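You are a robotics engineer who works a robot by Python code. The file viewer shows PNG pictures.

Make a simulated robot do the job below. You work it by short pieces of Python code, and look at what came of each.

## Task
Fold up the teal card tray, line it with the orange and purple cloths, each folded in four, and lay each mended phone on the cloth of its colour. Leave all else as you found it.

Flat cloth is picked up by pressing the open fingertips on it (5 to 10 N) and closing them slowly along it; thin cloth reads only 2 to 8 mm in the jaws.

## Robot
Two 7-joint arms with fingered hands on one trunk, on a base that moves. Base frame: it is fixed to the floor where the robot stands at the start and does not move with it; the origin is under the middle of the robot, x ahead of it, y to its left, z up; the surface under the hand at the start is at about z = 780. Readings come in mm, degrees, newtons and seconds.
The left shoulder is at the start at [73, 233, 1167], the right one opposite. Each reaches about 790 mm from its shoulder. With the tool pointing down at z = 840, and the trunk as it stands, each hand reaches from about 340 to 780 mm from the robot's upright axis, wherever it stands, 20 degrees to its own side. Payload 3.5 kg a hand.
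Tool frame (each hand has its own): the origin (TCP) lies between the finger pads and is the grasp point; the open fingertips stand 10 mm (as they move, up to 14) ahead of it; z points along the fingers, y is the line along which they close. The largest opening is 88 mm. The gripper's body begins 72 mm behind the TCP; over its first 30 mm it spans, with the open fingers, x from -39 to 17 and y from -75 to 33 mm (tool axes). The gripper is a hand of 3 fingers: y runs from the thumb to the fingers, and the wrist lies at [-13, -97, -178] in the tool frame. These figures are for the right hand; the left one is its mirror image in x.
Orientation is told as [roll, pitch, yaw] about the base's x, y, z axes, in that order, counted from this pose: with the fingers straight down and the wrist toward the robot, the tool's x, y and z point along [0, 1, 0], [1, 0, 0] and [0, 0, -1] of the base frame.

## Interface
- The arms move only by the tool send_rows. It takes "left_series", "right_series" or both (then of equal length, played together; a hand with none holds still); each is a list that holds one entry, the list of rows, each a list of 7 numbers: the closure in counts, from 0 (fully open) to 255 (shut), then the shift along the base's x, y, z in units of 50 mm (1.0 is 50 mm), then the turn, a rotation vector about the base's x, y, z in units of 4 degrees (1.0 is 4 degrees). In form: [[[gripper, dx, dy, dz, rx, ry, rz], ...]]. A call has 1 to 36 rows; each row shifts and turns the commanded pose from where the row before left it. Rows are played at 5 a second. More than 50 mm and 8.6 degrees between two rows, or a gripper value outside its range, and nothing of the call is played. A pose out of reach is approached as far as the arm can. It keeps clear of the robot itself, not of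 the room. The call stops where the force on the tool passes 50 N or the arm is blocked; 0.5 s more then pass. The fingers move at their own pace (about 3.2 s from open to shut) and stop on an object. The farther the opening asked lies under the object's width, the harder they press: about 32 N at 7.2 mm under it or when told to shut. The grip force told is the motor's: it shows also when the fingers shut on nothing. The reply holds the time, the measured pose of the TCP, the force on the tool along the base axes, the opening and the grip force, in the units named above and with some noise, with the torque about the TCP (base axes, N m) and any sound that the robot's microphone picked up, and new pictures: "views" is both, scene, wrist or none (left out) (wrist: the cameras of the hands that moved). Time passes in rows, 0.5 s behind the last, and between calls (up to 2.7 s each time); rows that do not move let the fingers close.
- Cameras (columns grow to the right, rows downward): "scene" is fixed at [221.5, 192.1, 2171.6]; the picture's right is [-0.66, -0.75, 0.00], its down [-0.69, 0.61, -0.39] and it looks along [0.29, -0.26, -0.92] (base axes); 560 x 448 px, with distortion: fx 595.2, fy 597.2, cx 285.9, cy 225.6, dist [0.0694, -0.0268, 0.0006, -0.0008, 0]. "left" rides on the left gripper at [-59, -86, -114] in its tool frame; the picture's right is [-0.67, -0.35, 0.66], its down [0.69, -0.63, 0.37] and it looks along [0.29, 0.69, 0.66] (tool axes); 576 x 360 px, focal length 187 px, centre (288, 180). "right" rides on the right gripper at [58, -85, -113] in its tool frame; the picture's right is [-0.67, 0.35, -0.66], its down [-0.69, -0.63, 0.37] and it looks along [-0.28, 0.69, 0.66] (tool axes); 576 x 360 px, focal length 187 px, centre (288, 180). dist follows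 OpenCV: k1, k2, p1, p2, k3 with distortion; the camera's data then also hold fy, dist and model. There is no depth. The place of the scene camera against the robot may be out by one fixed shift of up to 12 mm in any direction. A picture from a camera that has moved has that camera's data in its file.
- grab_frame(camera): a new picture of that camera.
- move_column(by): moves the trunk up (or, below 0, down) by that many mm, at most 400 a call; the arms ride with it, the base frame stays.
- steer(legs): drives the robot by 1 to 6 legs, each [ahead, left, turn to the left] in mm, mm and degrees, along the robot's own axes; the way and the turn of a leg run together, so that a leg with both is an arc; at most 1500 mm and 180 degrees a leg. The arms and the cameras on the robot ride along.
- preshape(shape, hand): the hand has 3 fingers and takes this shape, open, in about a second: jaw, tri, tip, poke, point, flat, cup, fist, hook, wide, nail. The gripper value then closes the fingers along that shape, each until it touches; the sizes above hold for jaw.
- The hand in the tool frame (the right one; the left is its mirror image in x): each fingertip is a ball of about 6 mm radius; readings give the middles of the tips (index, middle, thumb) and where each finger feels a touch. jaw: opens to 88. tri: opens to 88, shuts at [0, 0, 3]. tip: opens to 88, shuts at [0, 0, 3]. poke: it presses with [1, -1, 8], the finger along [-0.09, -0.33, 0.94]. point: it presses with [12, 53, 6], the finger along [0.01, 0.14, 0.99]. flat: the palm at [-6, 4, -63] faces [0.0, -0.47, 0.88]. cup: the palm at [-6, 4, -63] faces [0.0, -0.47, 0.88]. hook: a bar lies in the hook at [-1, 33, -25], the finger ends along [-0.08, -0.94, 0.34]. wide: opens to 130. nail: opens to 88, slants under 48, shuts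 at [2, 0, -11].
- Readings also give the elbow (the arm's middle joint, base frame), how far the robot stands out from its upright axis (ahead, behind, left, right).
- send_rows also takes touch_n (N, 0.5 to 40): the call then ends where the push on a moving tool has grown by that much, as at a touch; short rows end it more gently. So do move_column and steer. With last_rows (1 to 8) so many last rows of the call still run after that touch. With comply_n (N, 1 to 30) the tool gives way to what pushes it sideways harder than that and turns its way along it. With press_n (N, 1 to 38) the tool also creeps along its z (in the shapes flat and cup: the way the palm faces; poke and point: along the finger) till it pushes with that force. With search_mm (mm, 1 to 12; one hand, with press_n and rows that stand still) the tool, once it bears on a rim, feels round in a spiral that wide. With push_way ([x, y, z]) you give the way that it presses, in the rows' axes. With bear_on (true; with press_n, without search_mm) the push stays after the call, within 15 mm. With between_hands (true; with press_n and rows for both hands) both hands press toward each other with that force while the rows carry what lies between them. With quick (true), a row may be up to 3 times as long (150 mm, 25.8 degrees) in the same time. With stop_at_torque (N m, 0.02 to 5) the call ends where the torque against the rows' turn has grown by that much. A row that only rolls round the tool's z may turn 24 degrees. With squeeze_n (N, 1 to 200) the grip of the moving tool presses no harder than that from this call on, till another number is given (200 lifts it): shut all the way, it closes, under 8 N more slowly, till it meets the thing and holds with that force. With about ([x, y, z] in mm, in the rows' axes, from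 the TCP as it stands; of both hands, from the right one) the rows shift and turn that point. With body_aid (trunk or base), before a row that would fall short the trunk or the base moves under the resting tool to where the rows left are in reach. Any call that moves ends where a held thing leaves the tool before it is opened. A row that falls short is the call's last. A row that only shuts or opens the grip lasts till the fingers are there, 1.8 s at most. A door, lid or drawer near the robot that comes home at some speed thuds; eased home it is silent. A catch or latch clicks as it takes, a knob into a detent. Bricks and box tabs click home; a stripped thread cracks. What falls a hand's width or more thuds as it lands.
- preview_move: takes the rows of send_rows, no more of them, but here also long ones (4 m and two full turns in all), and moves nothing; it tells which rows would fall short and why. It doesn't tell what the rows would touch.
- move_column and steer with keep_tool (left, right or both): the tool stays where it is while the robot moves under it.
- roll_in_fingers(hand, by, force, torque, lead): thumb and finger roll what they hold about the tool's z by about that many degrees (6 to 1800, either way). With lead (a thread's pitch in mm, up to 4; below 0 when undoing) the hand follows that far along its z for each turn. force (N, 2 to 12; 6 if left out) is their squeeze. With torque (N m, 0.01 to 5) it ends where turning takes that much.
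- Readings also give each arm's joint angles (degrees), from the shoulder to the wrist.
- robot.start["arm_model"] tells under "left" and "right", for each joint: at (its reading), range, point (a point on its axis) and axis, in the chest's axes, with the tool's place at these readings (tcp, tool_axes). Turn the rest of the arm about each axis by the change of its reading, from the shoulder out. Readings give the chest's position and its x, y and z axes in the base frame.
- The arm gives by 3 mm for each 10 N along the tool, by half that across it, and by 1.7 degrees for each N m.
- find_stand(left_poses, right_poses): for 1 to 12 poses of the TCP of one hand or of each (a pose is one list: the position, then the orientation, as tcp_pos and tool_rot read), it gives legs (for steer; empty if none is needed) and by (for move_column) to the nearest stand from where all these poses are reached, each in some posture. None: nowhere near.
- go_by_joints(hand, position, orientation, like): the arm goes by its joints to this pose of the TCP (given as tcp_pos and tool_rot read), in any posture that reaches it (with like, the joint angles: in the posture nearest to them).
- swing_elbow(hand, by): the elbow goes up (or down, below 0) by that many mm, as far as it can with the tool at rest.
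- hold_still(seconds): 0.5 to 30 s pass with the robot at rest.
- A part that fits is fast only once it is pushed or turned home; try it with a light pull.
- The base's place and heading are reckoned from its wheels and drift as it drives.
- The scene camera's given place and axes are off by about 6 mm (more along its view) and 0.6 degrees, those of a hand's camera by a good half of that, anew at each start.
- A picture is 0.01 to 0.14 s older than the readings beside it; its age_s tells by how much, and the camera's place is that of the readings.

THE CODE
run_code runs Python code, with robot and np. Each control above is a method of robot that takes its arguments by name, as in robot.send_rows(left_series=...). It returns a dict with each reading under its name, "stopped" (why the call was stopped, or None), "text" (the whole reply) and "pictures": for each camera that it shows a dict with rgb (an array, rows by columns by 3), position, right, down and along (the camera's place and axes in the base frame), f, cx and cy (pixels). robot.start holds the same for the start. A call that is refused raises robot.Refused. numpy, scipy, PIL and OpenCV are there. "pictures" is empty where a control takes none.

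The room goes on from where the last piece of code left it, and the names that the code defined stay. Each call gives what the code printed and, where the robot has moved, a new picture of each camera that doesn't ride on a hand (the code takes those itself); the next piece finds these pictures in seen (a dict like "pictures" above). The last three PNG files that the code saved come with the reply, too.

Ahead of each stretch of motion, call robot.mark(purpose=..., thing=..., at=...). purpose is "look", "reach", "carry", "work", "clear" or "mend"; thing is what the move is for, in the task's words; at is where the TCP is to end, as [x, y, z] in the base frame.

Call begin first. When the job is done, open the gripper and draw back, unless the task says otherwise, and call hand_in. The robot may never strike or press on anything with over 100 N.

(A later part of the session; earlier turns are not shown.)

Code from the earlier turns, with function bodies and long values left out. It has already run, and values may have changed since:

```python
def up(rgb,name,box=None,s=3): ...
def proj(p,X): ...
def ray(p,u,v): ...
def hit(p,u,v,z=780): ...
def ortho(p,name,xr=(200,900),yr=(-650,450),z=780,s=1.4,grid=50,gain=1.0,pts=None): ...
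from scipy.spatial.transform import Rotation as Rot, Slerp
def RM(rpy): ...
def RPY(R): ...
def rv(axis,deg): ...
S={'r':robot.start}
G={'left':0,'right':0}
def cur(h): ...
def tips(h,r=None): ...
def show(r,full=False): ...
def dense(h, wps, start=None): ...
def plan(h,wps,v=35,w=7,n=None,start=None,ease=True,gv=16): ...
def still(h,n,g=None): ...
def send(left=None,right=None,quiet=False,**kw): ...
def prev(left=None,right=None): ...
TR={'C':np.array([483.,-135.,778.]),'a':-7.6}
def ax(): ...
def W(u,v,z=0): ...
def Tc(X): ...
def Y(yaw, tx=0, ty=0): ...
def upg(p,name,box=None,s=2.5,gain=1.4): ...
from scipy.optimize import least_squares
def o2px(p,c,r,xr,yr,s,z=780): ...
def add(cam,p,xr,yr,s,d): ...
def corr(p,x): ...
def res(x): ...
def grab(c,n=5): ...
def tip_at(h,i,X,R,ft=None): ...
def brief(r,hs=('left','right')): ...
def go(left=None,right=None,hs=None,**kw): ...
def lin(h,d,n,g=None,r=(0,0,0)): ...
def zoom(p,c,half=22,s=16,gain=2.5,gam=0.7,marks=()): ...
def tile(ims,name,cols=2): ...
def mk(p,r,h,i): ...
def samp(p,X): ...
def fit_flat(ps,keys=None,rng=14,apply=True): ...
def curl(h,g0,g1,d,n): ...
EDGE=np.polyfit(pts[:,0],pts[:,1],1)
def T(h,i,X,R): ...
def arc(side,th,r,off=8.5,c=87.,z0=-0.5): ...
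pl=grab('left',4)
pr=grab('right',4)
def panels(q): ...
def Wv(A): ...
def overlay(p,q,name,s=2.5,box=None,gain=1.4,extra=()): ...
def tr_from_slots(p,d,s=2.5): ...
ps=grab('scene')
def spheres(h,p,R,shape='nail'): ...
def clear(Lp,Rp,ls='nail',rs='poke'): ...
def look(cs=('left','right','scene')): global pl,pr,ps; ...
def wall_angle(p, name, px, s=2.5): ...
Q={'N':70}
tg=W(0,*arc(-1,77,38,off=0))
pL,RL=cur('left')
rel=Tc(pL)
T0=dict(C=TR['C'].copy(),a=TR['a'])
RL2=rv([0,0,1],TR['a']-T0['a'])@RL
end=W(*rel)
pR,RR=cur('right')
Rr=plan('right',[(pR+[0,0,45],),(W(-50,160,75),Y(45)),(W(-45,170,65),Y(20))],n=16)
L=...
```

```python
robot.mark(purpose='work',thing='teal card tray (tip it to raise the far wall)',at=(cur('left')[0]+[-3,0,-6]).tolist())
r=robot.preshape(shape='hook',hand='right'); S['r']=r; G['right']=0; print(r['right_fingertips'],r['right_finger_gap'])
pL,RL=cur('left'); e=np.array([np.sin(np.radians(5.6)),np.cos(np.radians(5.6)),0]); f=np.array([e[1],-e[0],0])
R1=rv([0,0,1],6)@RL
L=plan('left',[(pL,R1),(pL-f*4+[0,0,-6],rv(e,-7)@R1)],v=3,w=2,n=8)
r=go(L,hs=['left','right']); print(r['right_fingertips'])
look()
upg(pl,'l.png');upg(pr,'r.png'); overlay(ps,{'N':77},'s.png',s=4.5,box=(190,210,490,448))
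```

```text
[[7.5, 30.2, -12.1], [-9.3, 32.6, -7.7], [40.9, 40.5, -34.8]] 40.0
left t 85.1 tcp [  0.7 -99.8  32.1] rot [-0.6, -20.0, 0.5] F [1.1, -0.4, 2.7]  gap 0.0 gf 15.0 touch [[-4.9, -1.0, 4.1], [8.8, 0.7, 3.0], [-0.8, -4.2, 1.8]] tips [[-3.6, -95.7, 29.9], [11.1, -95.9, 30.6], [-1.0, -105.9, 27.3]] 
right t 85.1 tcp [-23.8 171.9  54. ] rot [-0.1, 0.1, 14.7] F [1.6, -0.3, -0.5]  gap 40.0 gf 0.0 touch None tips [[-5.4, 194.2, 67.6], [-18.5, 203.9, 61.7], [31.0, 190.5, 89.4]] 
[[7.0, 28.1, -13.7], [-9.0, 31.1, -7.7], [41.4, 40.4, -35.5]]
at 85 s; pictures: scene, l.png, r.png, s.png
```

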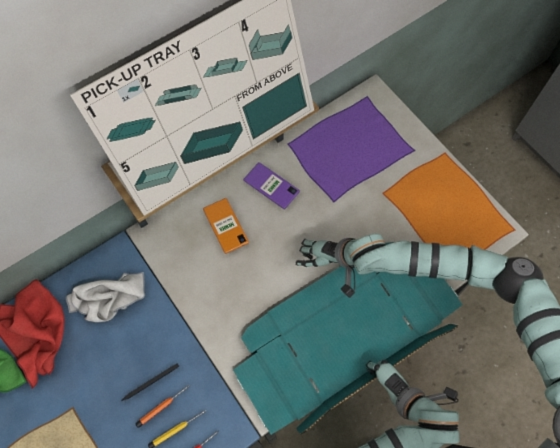

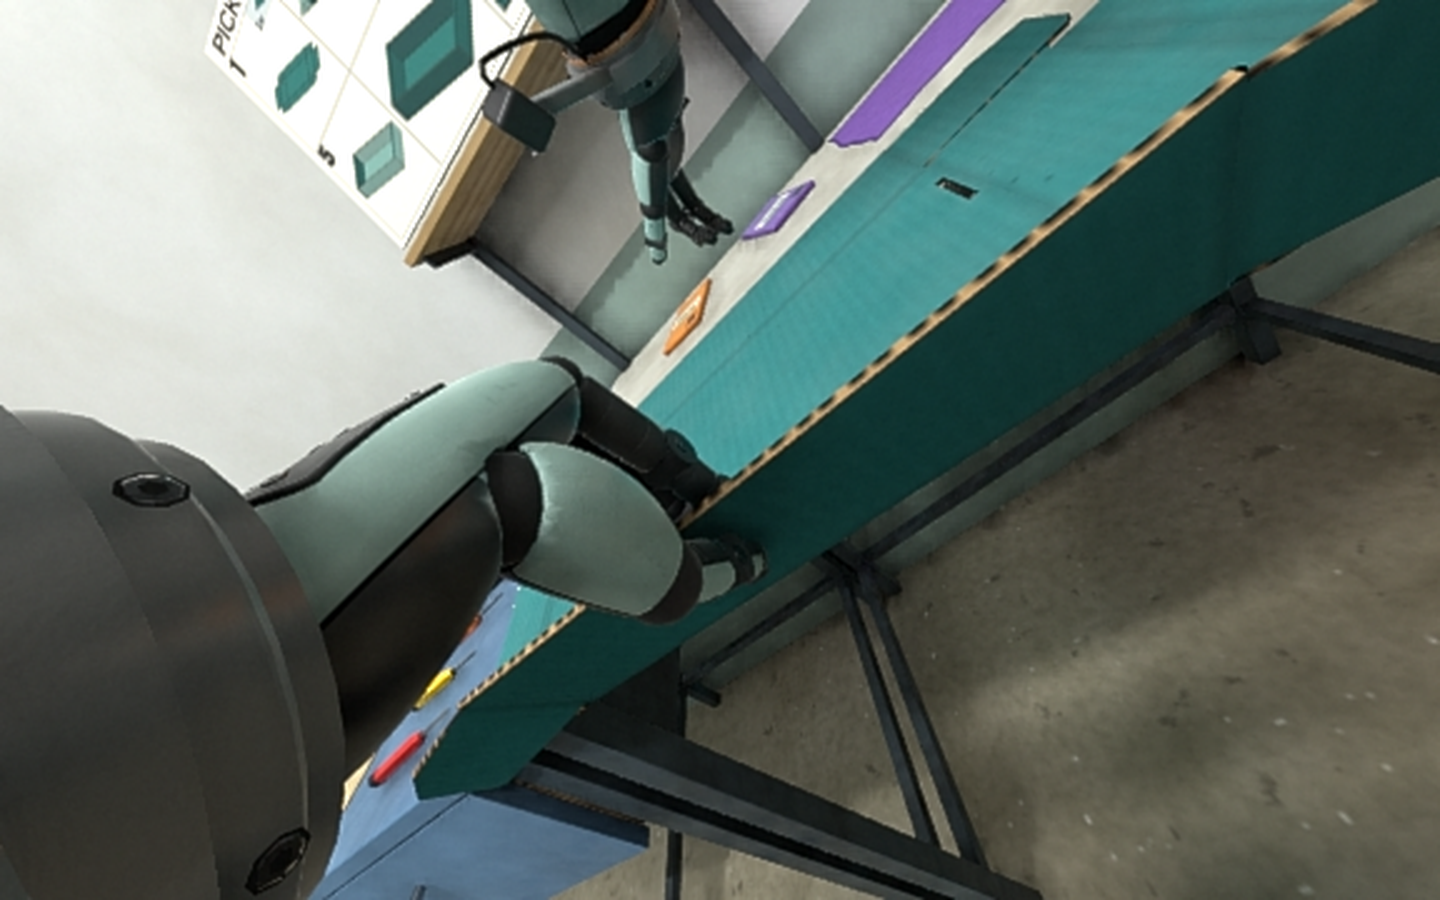

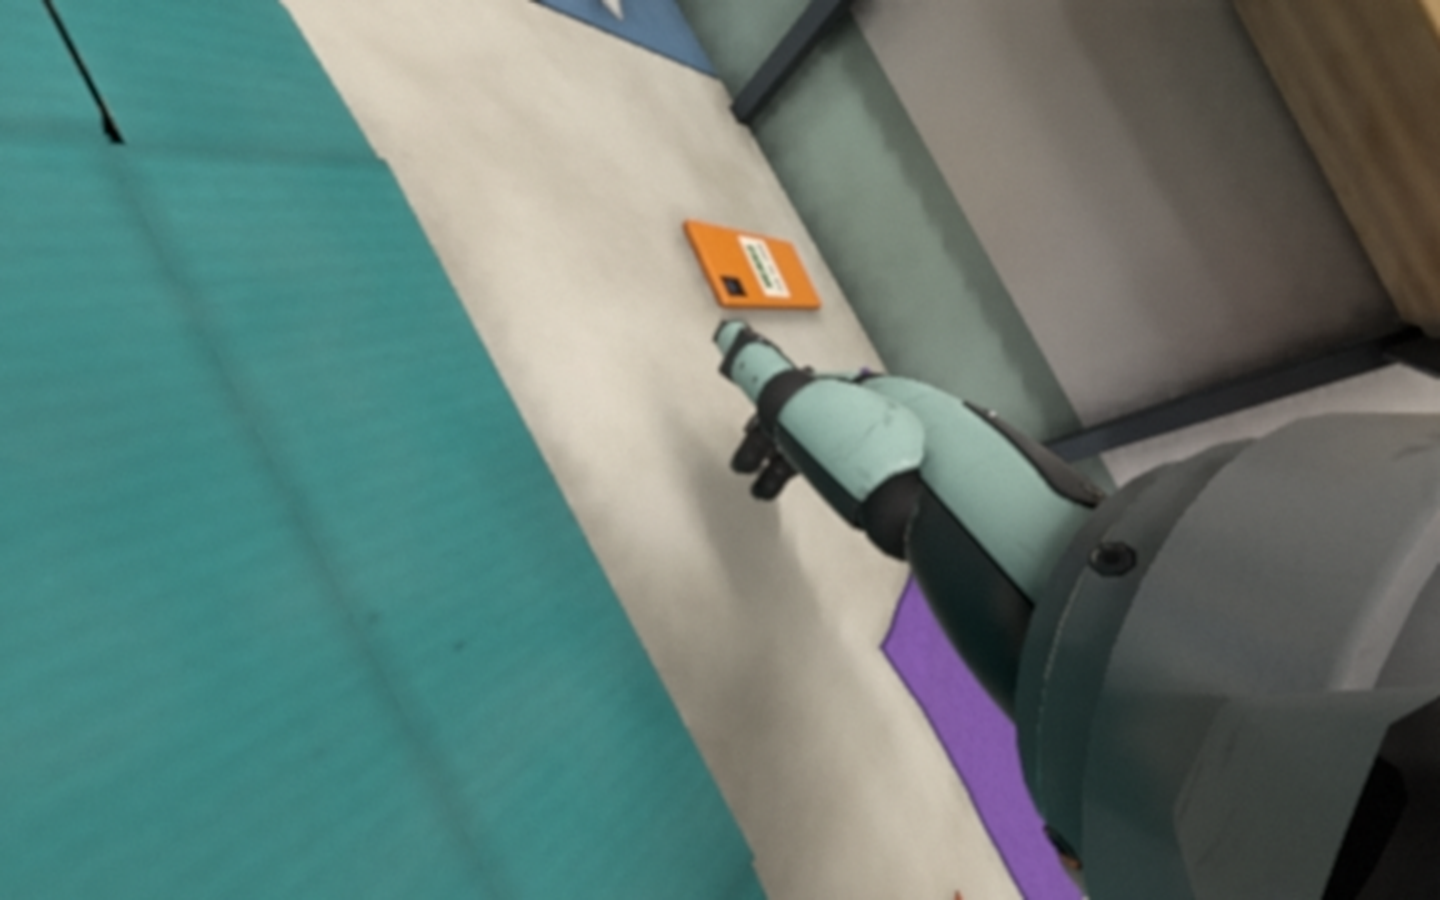

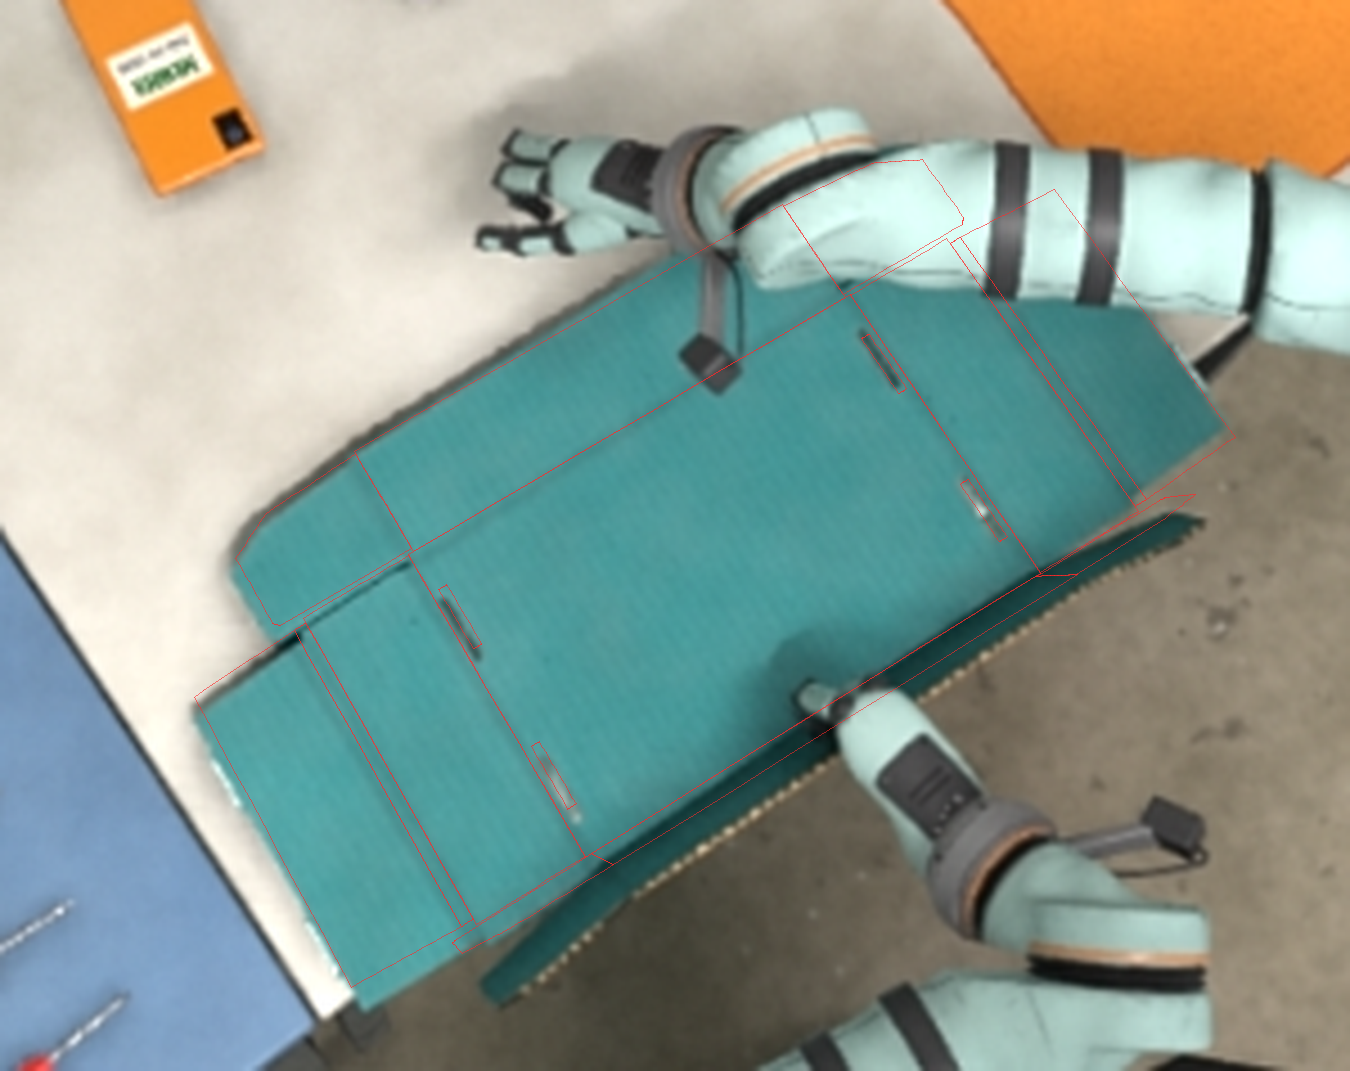

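```python
sc=lambda x,y:(190+x/4.5,210+y/4.5); hc=lambda x,y:(x/2.5,y/2.5)
O=[(pr,(135.3,148.6),hc(385,158)),(pr,(135,87.5),hc(120,142)),(pr,(-135.3,148.6),hc(753,855)),(pr,(-22.1,102.8),hc(459,646)),(pr,(-4.5,89.5),hc(372,617)),
(pl,(-131.8,45.7),hc(957,188)),(pl,(-135,87.5),hc(925,167)),(pl,(-216.4,131),hc(1027,17)),
(ps,(131.8,45.7),sc(461,629)),(ps,(-131.8,45.7),sc(881,362)),(ps,(131.8,-45.7),sc(560,787)),(ps,(268.6,80.3),sc(193,710)),(ps,(268.6,-80.3),sc(363,1012)),(ps,(-268.6,-80.3),sc(1232,428))]
def pose6(x,q):
    M=Rot.from_euler('yxz',[x[4],x[5],x[3]],degrees=True).as_matrix(); return x[:3]+M@np.array([q[1],q[0],0])
s_=least_squares(lambda x:np.concatenate([proj(p,pose6(x,q))-uv for p,q,uv in O]),[342,-131,790,-9,-7,0],loss='soft_l1'); x=s_.x
print(x,np.abs(s_.fun).max())
TR['C']=np.array([x[0],x[1],781]); TR['a']=x[3]; U,V=ax()
for u in(-100,-40,0,60): print(u,Tc(pose6(x,(u,148.6))))
print([Tc([np.polyval(EDGE,y)+1.6,y,779]) for y in(-380,-127,140)])
```

```text
[ 341.2 -126.9  790.9   -9.    -6.4    0.5] 2.7237964292325048
-100 [-100.1  147.7   25.7]
-40 [-40.1 147.7  26.3]
0 [ -0.1 147.7  26.6]
60 [ 59.9 147.7  27.1]
[array([-262.7,  -40.6,   -2. ]), array([ -9. , -55.9,  -2. ]), array([258.8, -72.1,  -2. ])]
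at 85 s; pictures: none, as the robot has not moved
```

```python
HK=np.array([-1,29.5,-10.5])
def TH(X,R): return (np.asarray(X)-R@HK,R)
Rk=Y(18,0,0)
wps=[TH(W(-42,180,30),Rk),TH(W(-42,165,10),Rk),TH(W(-42,135,10),Rk)]
Rr=plan('right',wps,v=14); 
robot.mark(purpose='reach',thing='teal card tray (far long wall)',at=wps[-1][0].tolist())
r=go(right=Rr,hs=['left','right'])
look(['left','right'])
upg(pl,'l.png');upg(pr,'r.png')
```

```text
left t 87.5 tcp [  0.4 -98.7  32.5] rot [-0.6, -19.9, 0.5] F [-0.6, 1.7, 3.3]  gap 0.0 gf 15.1 touch [[-3.1, -0.7, 3.4], [8.9, 0.9, 2.7], [-0.2, -3.2, 2.0]] tips [[-1.9, -93.8, 31.0], [10.6, -94.4, 31.0], [-1.1, -104.8, 27.7]] 
right t 87.5 tcp [-49.5 107.1   0. ] rot [0.3, 0.2, 8.7] F [3.4, -0.3, 0.1]  gap 40.0 gf 0.1 touch [[8.7, 40.0, -25.8], None, [45.8, 41.7, -28.0]] tips [[-32.9, 132.9, 14.3], [-48.6, 139.5, 7.5], [2.1, 133.2, 35.6]]
at 87 s; pictures: scene, l.png, r.png
```

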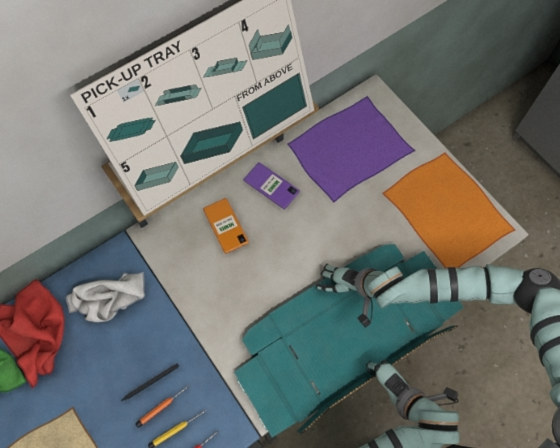

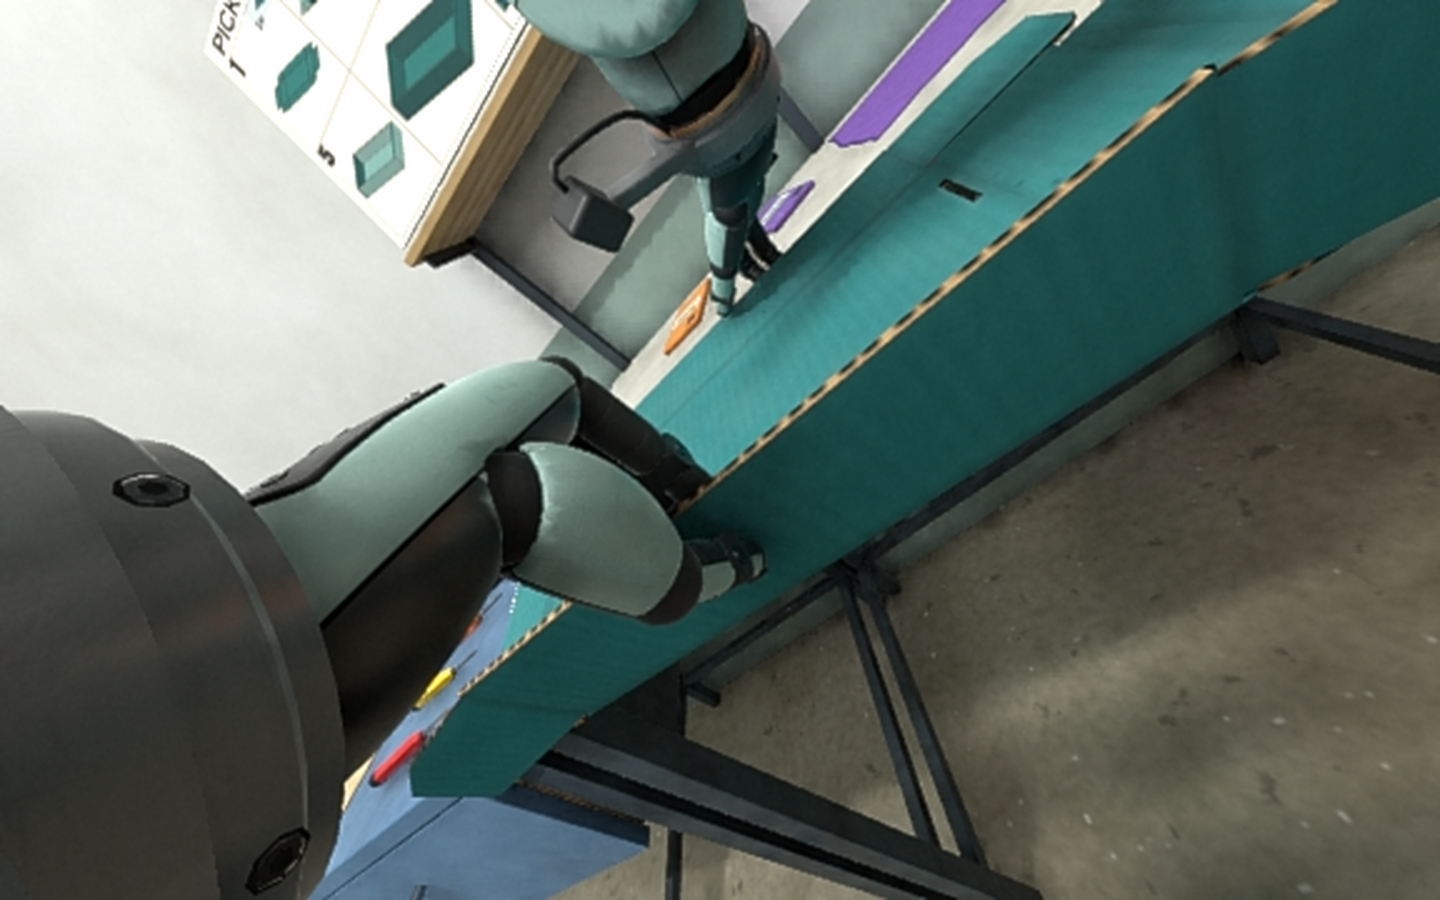

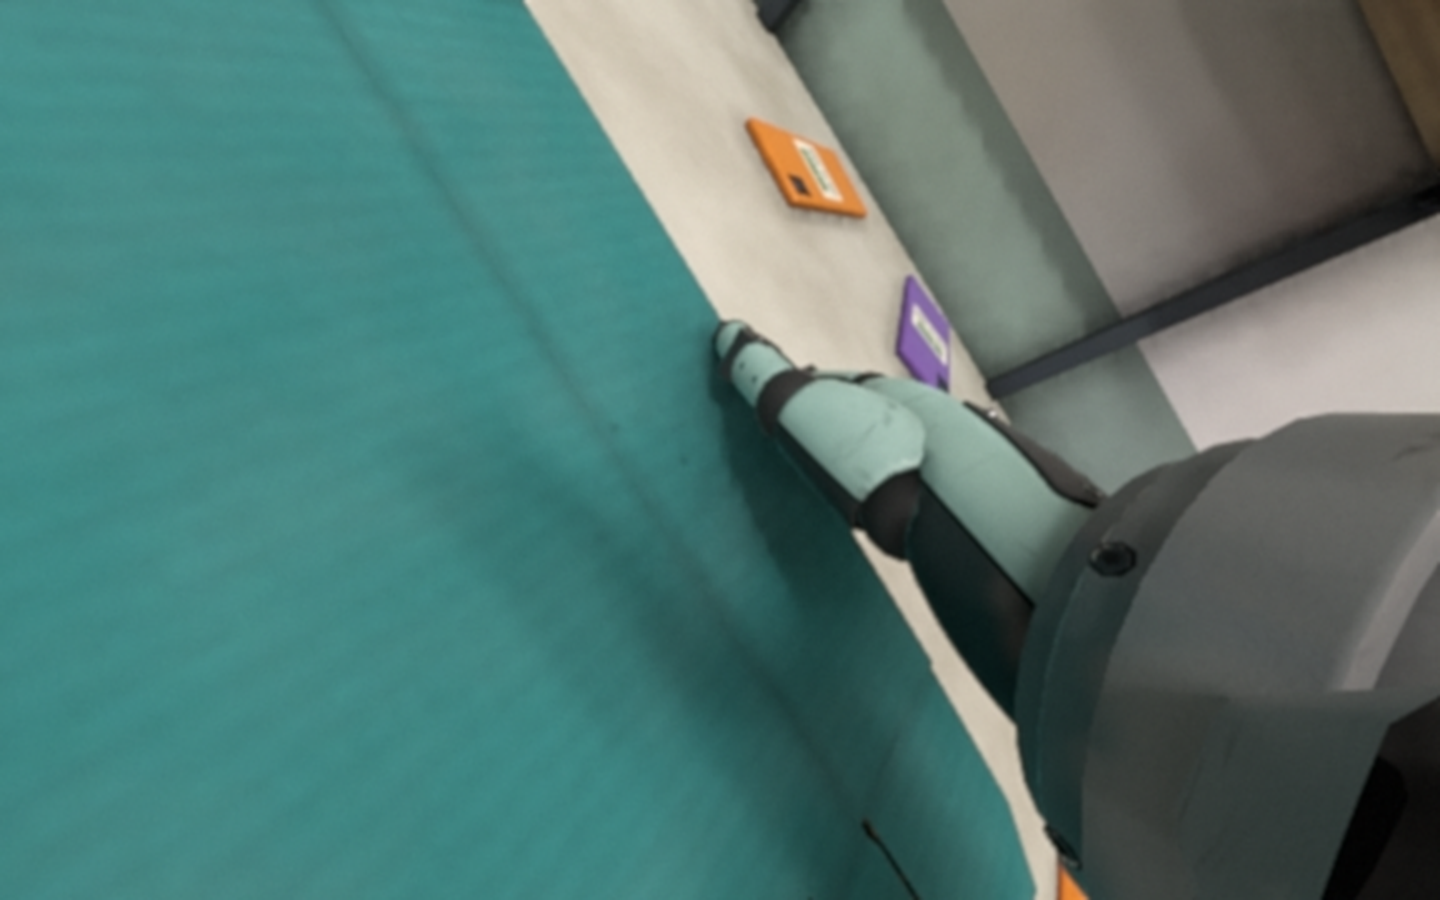

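```python
_sph=spheres
def spheres(h,p,R,shape='nail'):
    if shape!='hook': return _sph(h,p,R,shape)
    c,r_=_sph(h,p,R,'none'); s=np.array([(0,30,-11,14),(0,52,-25,14),(0,42,-50,14),(41,40,-35,8),(35,15,-50,10),(25,-15,-65,18)],float)
    if h=='left': s[:,0]*=-1
    return np.r_[c,np.asarray(p)+s[:,:3]@R.T],np.r_[r_,s[:,3]]
def spheres_min(hA,wA,sA,wB,sB):
    return clear(wA,wB,sA,sB)
pL,RL=cur('left')
wps=[(pL,RL,185),(W(2,-108,62),RL,185),(W(30,-75,85),Y(-35,-8),210),(W(60,-5,55),Y(-85),255),(W(60,5,22),Y(-88),255),(W(60,5,10.5),Y(-88),255)]
print([clear(w,cur('right'),'shut','hook') for w in wps])
arcR=[TH(W(-42,*arc(1,th,rr,off=7.5)),Y(18,tl)) for th,rr,tl in[(30,50,0),(50,51,0),(70,51,0),(90,51,0),(110,51,0),(125,51,0),(136,51,0)]]
print([clear(wps[-1],w,'shut','hook') for w in arcR])
L=plan('left',wps,v=22,w=7,gv=20); prev(L)
robot.mark(purpose='reach',thing='teal card tray (hold the base down)',at=wps[-1][0].tolist())
r=go(L,hs=['left','right'])
r=go(still('left',5),press_n=20,bear_on=True,push_way=[0,0,-1],hs=['left','right'])
look()
fit_flat([ps,pl,pr],keys=['Lend','Rend','LsF','RsF'],rng=10); U,V=ax()
overlay(pl,{'N':77,'F':25},'l.png');overlay(pr,{'N':77,'F':25},'r.png');overlay(ps,{'N':77,'F':25},'s.png',s=4.5,box=(190,210,490,448))
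```

```text
[(np.float64(52.3), (11, 6)), (np.float64(54.2), (11, 6)), (np.float64(22.7), (11, 6)), (np.float64(11.3), (8, 6)), (np.float64(25.3), (8, 6)), (np.float64(32.8), (8, 6))]
[(np.float64(37.3), (1, 6)), (np.float64(47.0), (1, 5)), (np.float64(51.8), (1, 14)), (np.float64(45.0), (8, 14)), (np.float64(38.0), (8, 13)), (np.float64(29.1), (8, 13)), (np.float64(23.8), (8, 13))]
every row is in reach
left fingertips at the last pose, as now bent (base frame): [[353.0, -71.0, 787.0], [364.0, -75.0, 787.0], [357.0, -62.0, 788.0]]
left t 93.4 tcp [58.4  5.5 13. ] rot [-0.2, -0.2, -96.9] F [-2.9, 2.4, 13.8]  gap 0.0 gf 14.6 touch None tips [[56.8, 1.8, 10.1], [56.6, 15.0, 11.6], [60.7, 7.3, 12.1]] 
right t 93.4 tcp [-50.3 106.1  -1.7] rot [-0.1, 0.2, 8.7] F [1.4, 0.2, -4.9]  gap 40.0 gf 0.1 touch [[8.0, 34.2, -19.4], None, None] tips [[-34.5, 131.4, 12.1], [-49.4, 138.4, 5.9], [1.5, 132.0, 33.6]] 
left t 94.9 tcp [58.7  6.  10.7] rot [-0.1, -0.3, -96.9] F [-0.2, 4.5, 19.0] [-0.86, 3.5, 16.66] gap 0.0 gf 15.0 touch [None, None, [1.4, -2.0, 5.1]] tips [[57.9, 0.8, 7.4], [57.6, 16.5, 8.1], [60.2, 7.1, 8.2]] 20
right t 94.9 tcp [-49.8 105.9  -2. ] rot [-0.1, 0.3, 8.7] F [0.8, 1.1, -6.9] [0.99, 0.83, -6.39] gap 39.9 gf 0.0 touch [[7.0, 32.4, -19.4], None, None] tips [[-36.2, 131.0, 11.8], [-48.8, 138.3, 5.6], [2.1, 131.9, 33.2]] 
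n 17 res 0.63 [ 341.  -120.9  781. ] -10.54
at 95 s; pictures: scene, l.png, r.png, s.png
```

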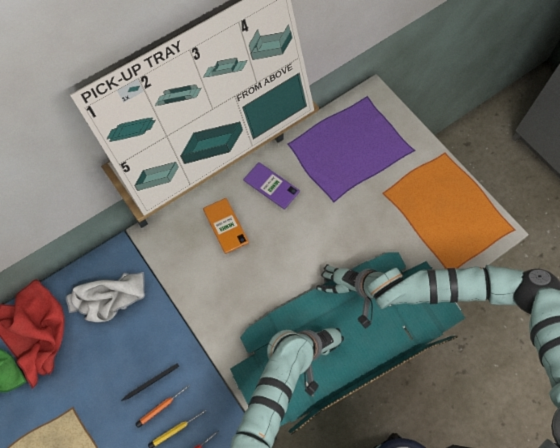

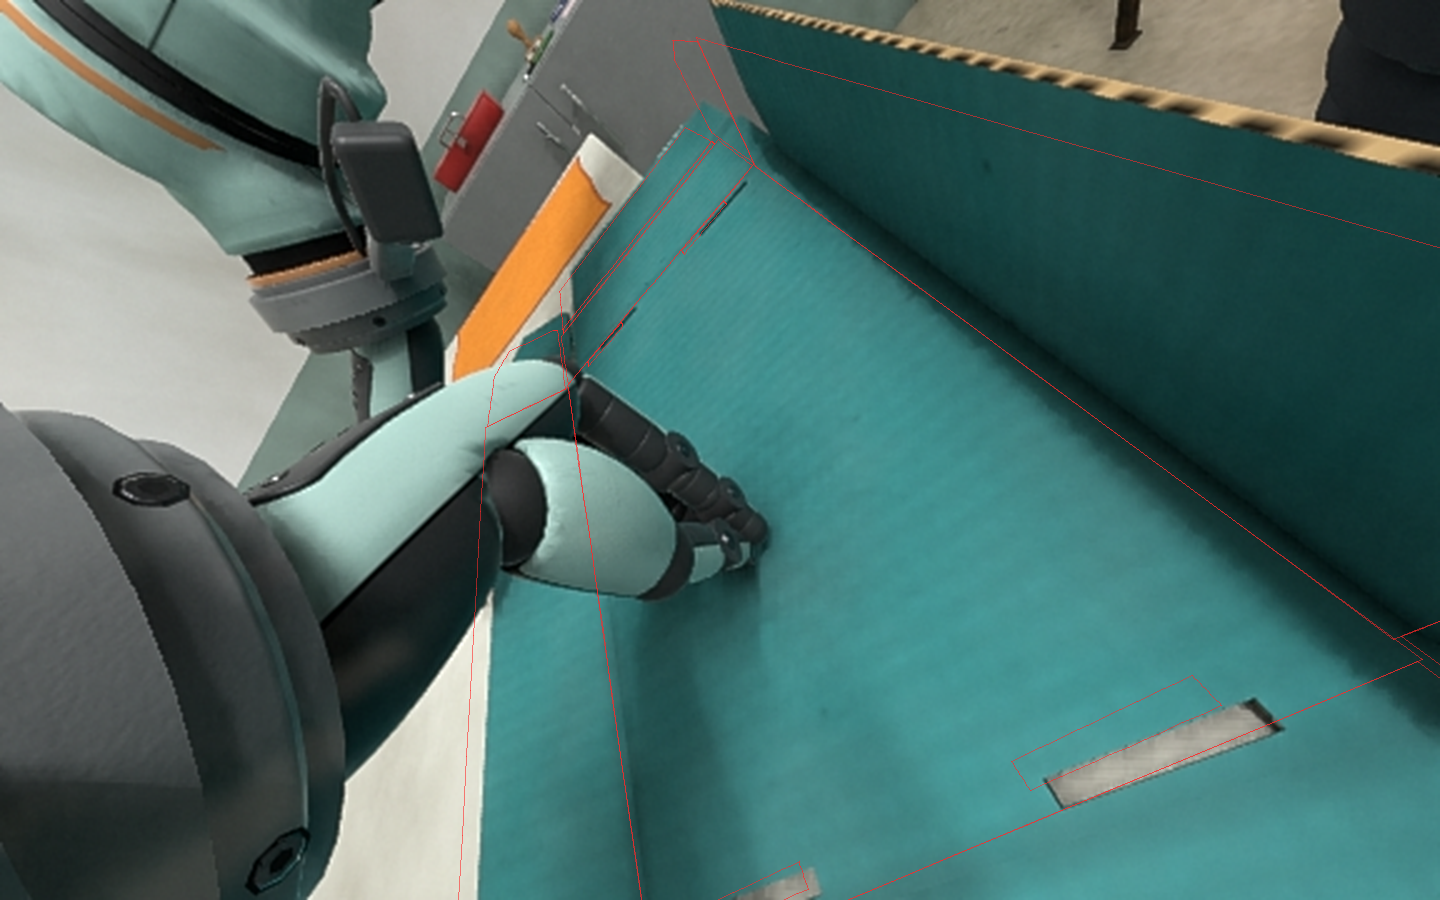

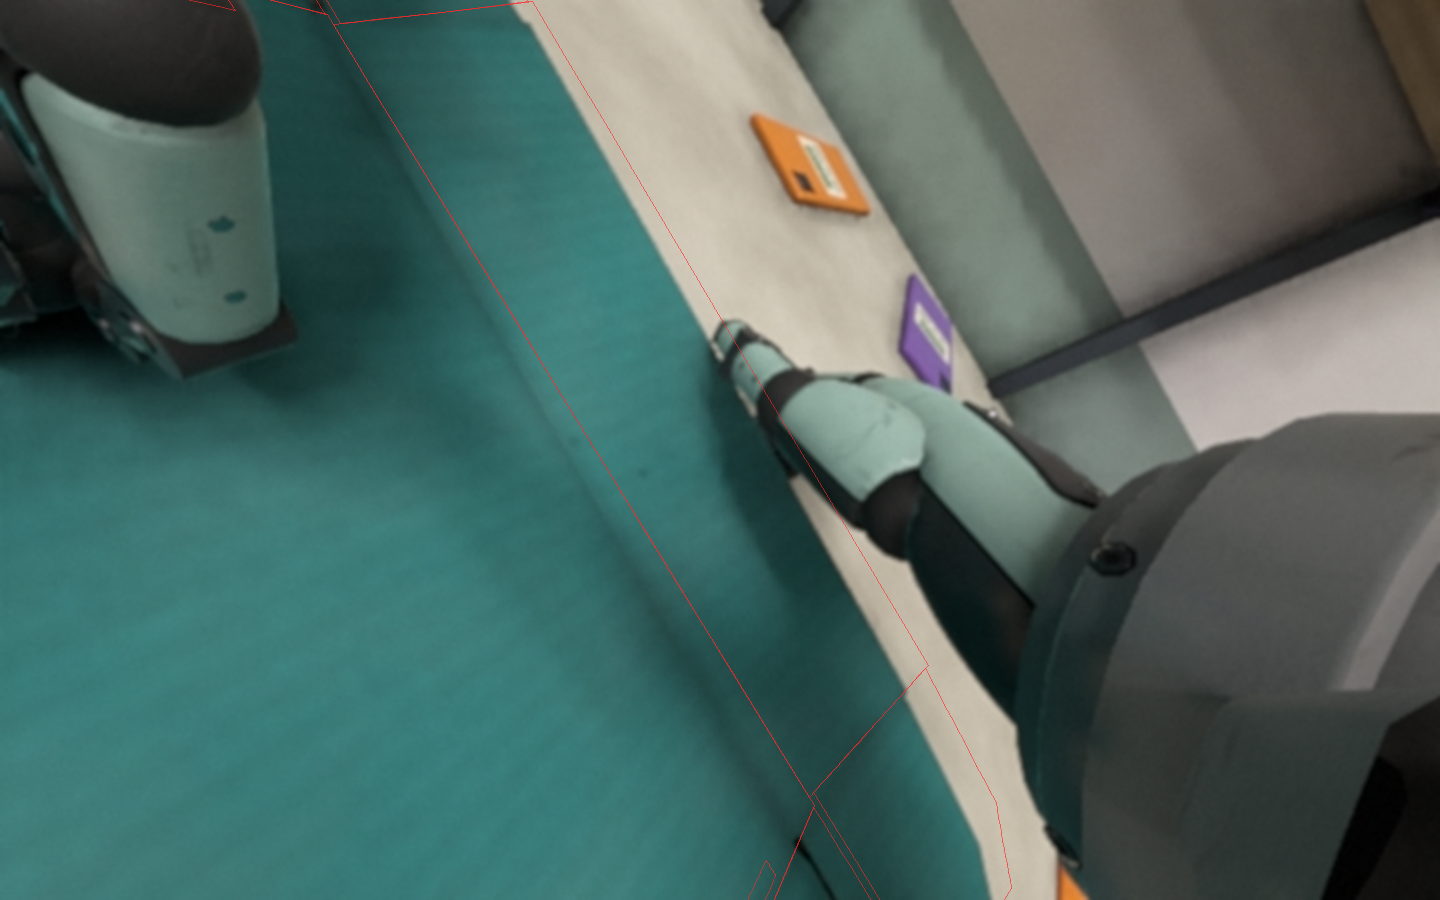

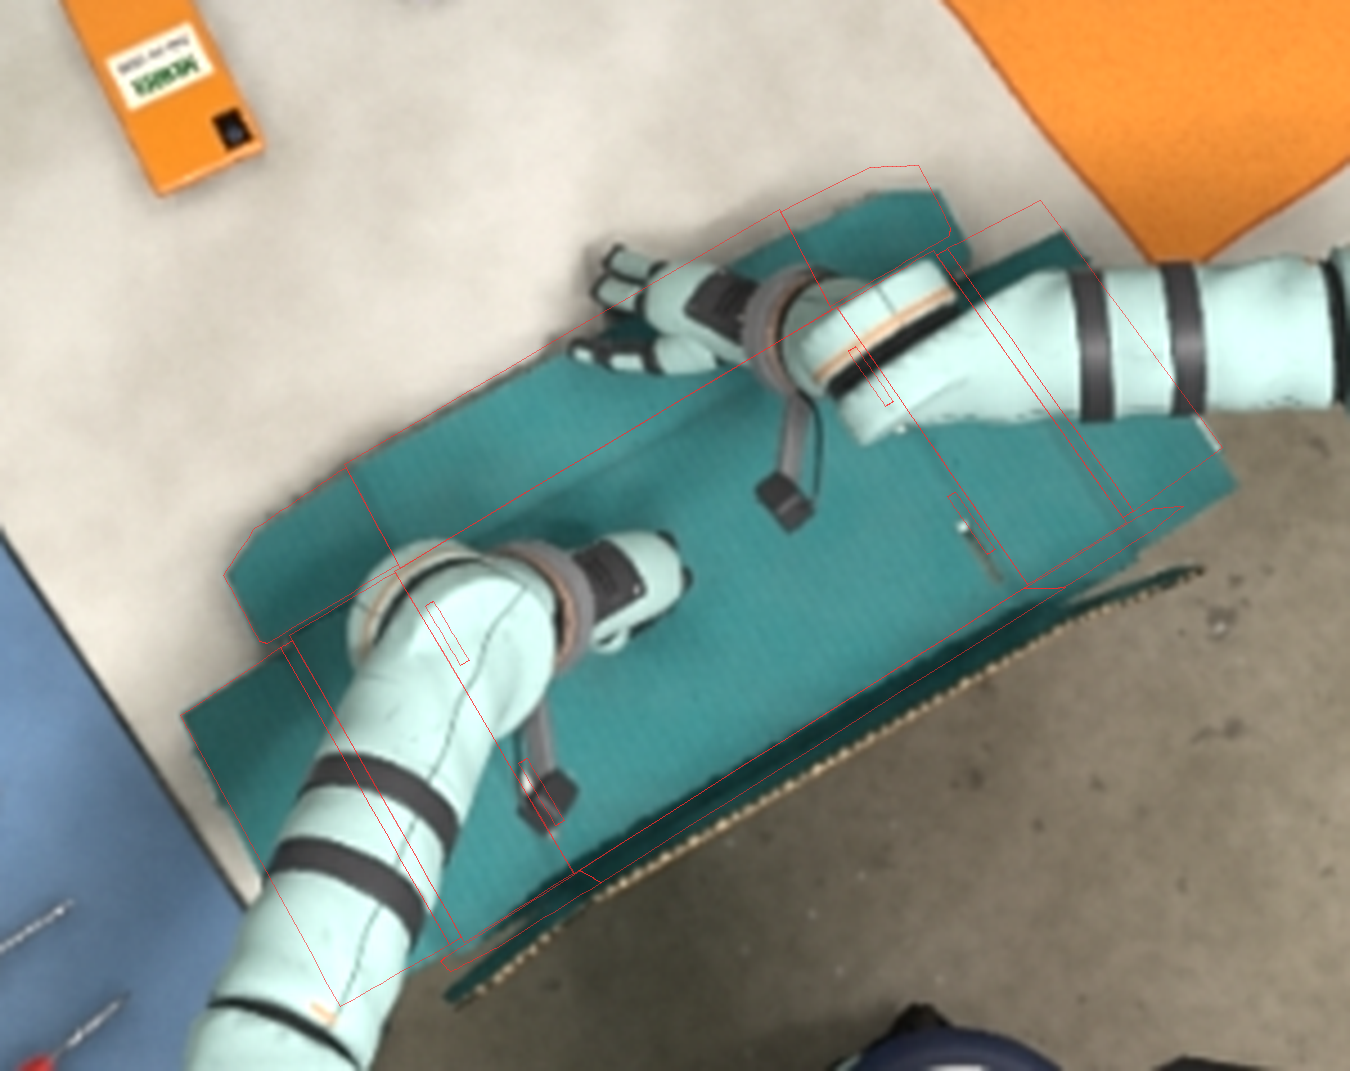

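```python
def fit_pick(O,z=1.3):
    def f(x):
        TR['C'][:2]=x[:2];TR['a']=x[2]
        return np.concatenate([(hit(p,*uv,781+(q[2] if len(q)>2 else z))-W(q[0],q[1]))[:2]*w for p,q,uv,w in O])
    s_=least_squares(f,[*TR['C'][:2],TR['a']],loss='soft_l1'); f(s_.x); print(TR,s_.fun)
    global U,V; U,V=ax()
fit_pick([(pl,(131.8,-45.7),hc(1161,754),1),(pl,(-131.8,-45.7),hc(723,207),.3),(pl,(-131.8,45.7),hc(612,335),.3),(pr,(-135,87.5),hc(797,838),1),
          (ps,(268.6,80.3),sc(181,715),.7),(ps,(-268.6,80.3),sc(1064,232),.7),(ps,(-268.6,-80.3),sc(1238,484),.7)])
print(Tc(tips('right')),Tc(tips('left')))
print([Tc([np.polyval(EDGE,y)+1.6,y,779]) for y in(-380,-127,140)])
print(wall_angle(pr,'F',(640,205)))
```

```text
{'C': array([ 332.1, -116.3,  781. ]), 'a': np.float64(-12.603767221576613)} [-0.2  0.6 -0.4 -0.7  1.8 -0.9  1.6 -0.5 -0.1 -0.  -1.6  0.7 -0.2 -0.1]
[[-36.4 144.2  11.8]
 [-48.5 152.2   5.6]
 [  1.9 142.7  33.2]] [[49.4  8.4  7.4]
 [50.1 24.1  8.1]
 [52.2 14.5  8.2]]
[array([-273.1,  -13. ,   -2. ]), array([-20.8, -44.1,  -2. ]), array([245.5, -76.9,  -2. ])]
[84.  26.7]
at 95 s; pictures: none, as the robot has not moved
```

```python
HK=np.array([7,28,-13.7])
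robot.mark(purpose='work',thing='teal card tray (far long wall)',at=TH(W(-36,*arc(1,132,50,off=7.5)),Y(18))[0].tolist())
r=go(still('left',3),press_n=27,bear_on=True,push_way=[0,0,-1])
wps=[TH(W(-36,138,11),Y(20))]+[TH(W(-36,*arc(1,th,rr,off=7.5)),Y(20,tl)) for th,rr,tl in[(35,50,0),(50,50,0),(70,50,0),(90,50,0),(110,50,0),(122,50,0),(132,50,0)]]
print([clear(cur('left'),w,'shut','hook')[0] for w in wps])
r=go(right=plan('right',wps,v=10,w=4),hs=['left','right'])
look()
overlay(pl,{'N':77,'F':130},'l.png');overlay(pr,{'N':77,'F':130},'r.png');overlay(ps,{'N':77,'F':130},'s.png',s=4.5,box=(190,210,490,448))
```

```text
left t 96.0 tcp [50.8 14.1 10.5] rot [0.0, -0.3, -96.8] F [-0.9, 1.7, 27.0] [-0.66, 3.21, 25.23] gap 0.0 gf 15.3 touch [None, None, [0.6, -0.8, 5.1]] tips [[50.4, 9.9, 7.5], [49.7, 23.2, 7.1], [50.8, 16.2, 9.0]] 27
[np.float64(29.1), np.float64(36.4), np.float64(44.5), np.float64(42.1), np.float64(35.4), np.float64(27.3), np.float64(20.3), np.float64(15.7)]
left t 99.1 tcp [50.9 13.7 10.1] rot [0.0, -0.3, -96.8] F [-1.8, 3.4, 24.8]  gap 0.0 gf 15.1 touch [None, None, [1.4, -0.4, 1.9]] tips [[52.1, 9.0, 8.0], [50.4, 22.2, 8.2], [49.4, 15.3, 8.9]] 27
right t 99.1 tcp [-51.6  37.1  31.9] rot [0.1, -0.6, 7.1] F [5.8, -0.2, 1.6]  gap 39.1 gf 0.0 touch [[10.2, 23.2, -9.0], None, None] tips [[-35.6, 60.8, 47.2], [-49.7, 69.3, 39.9], [0.8, 60.8, 67.9]]
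at 99 s; pictures: scene, l.png, r.png, s.png
```

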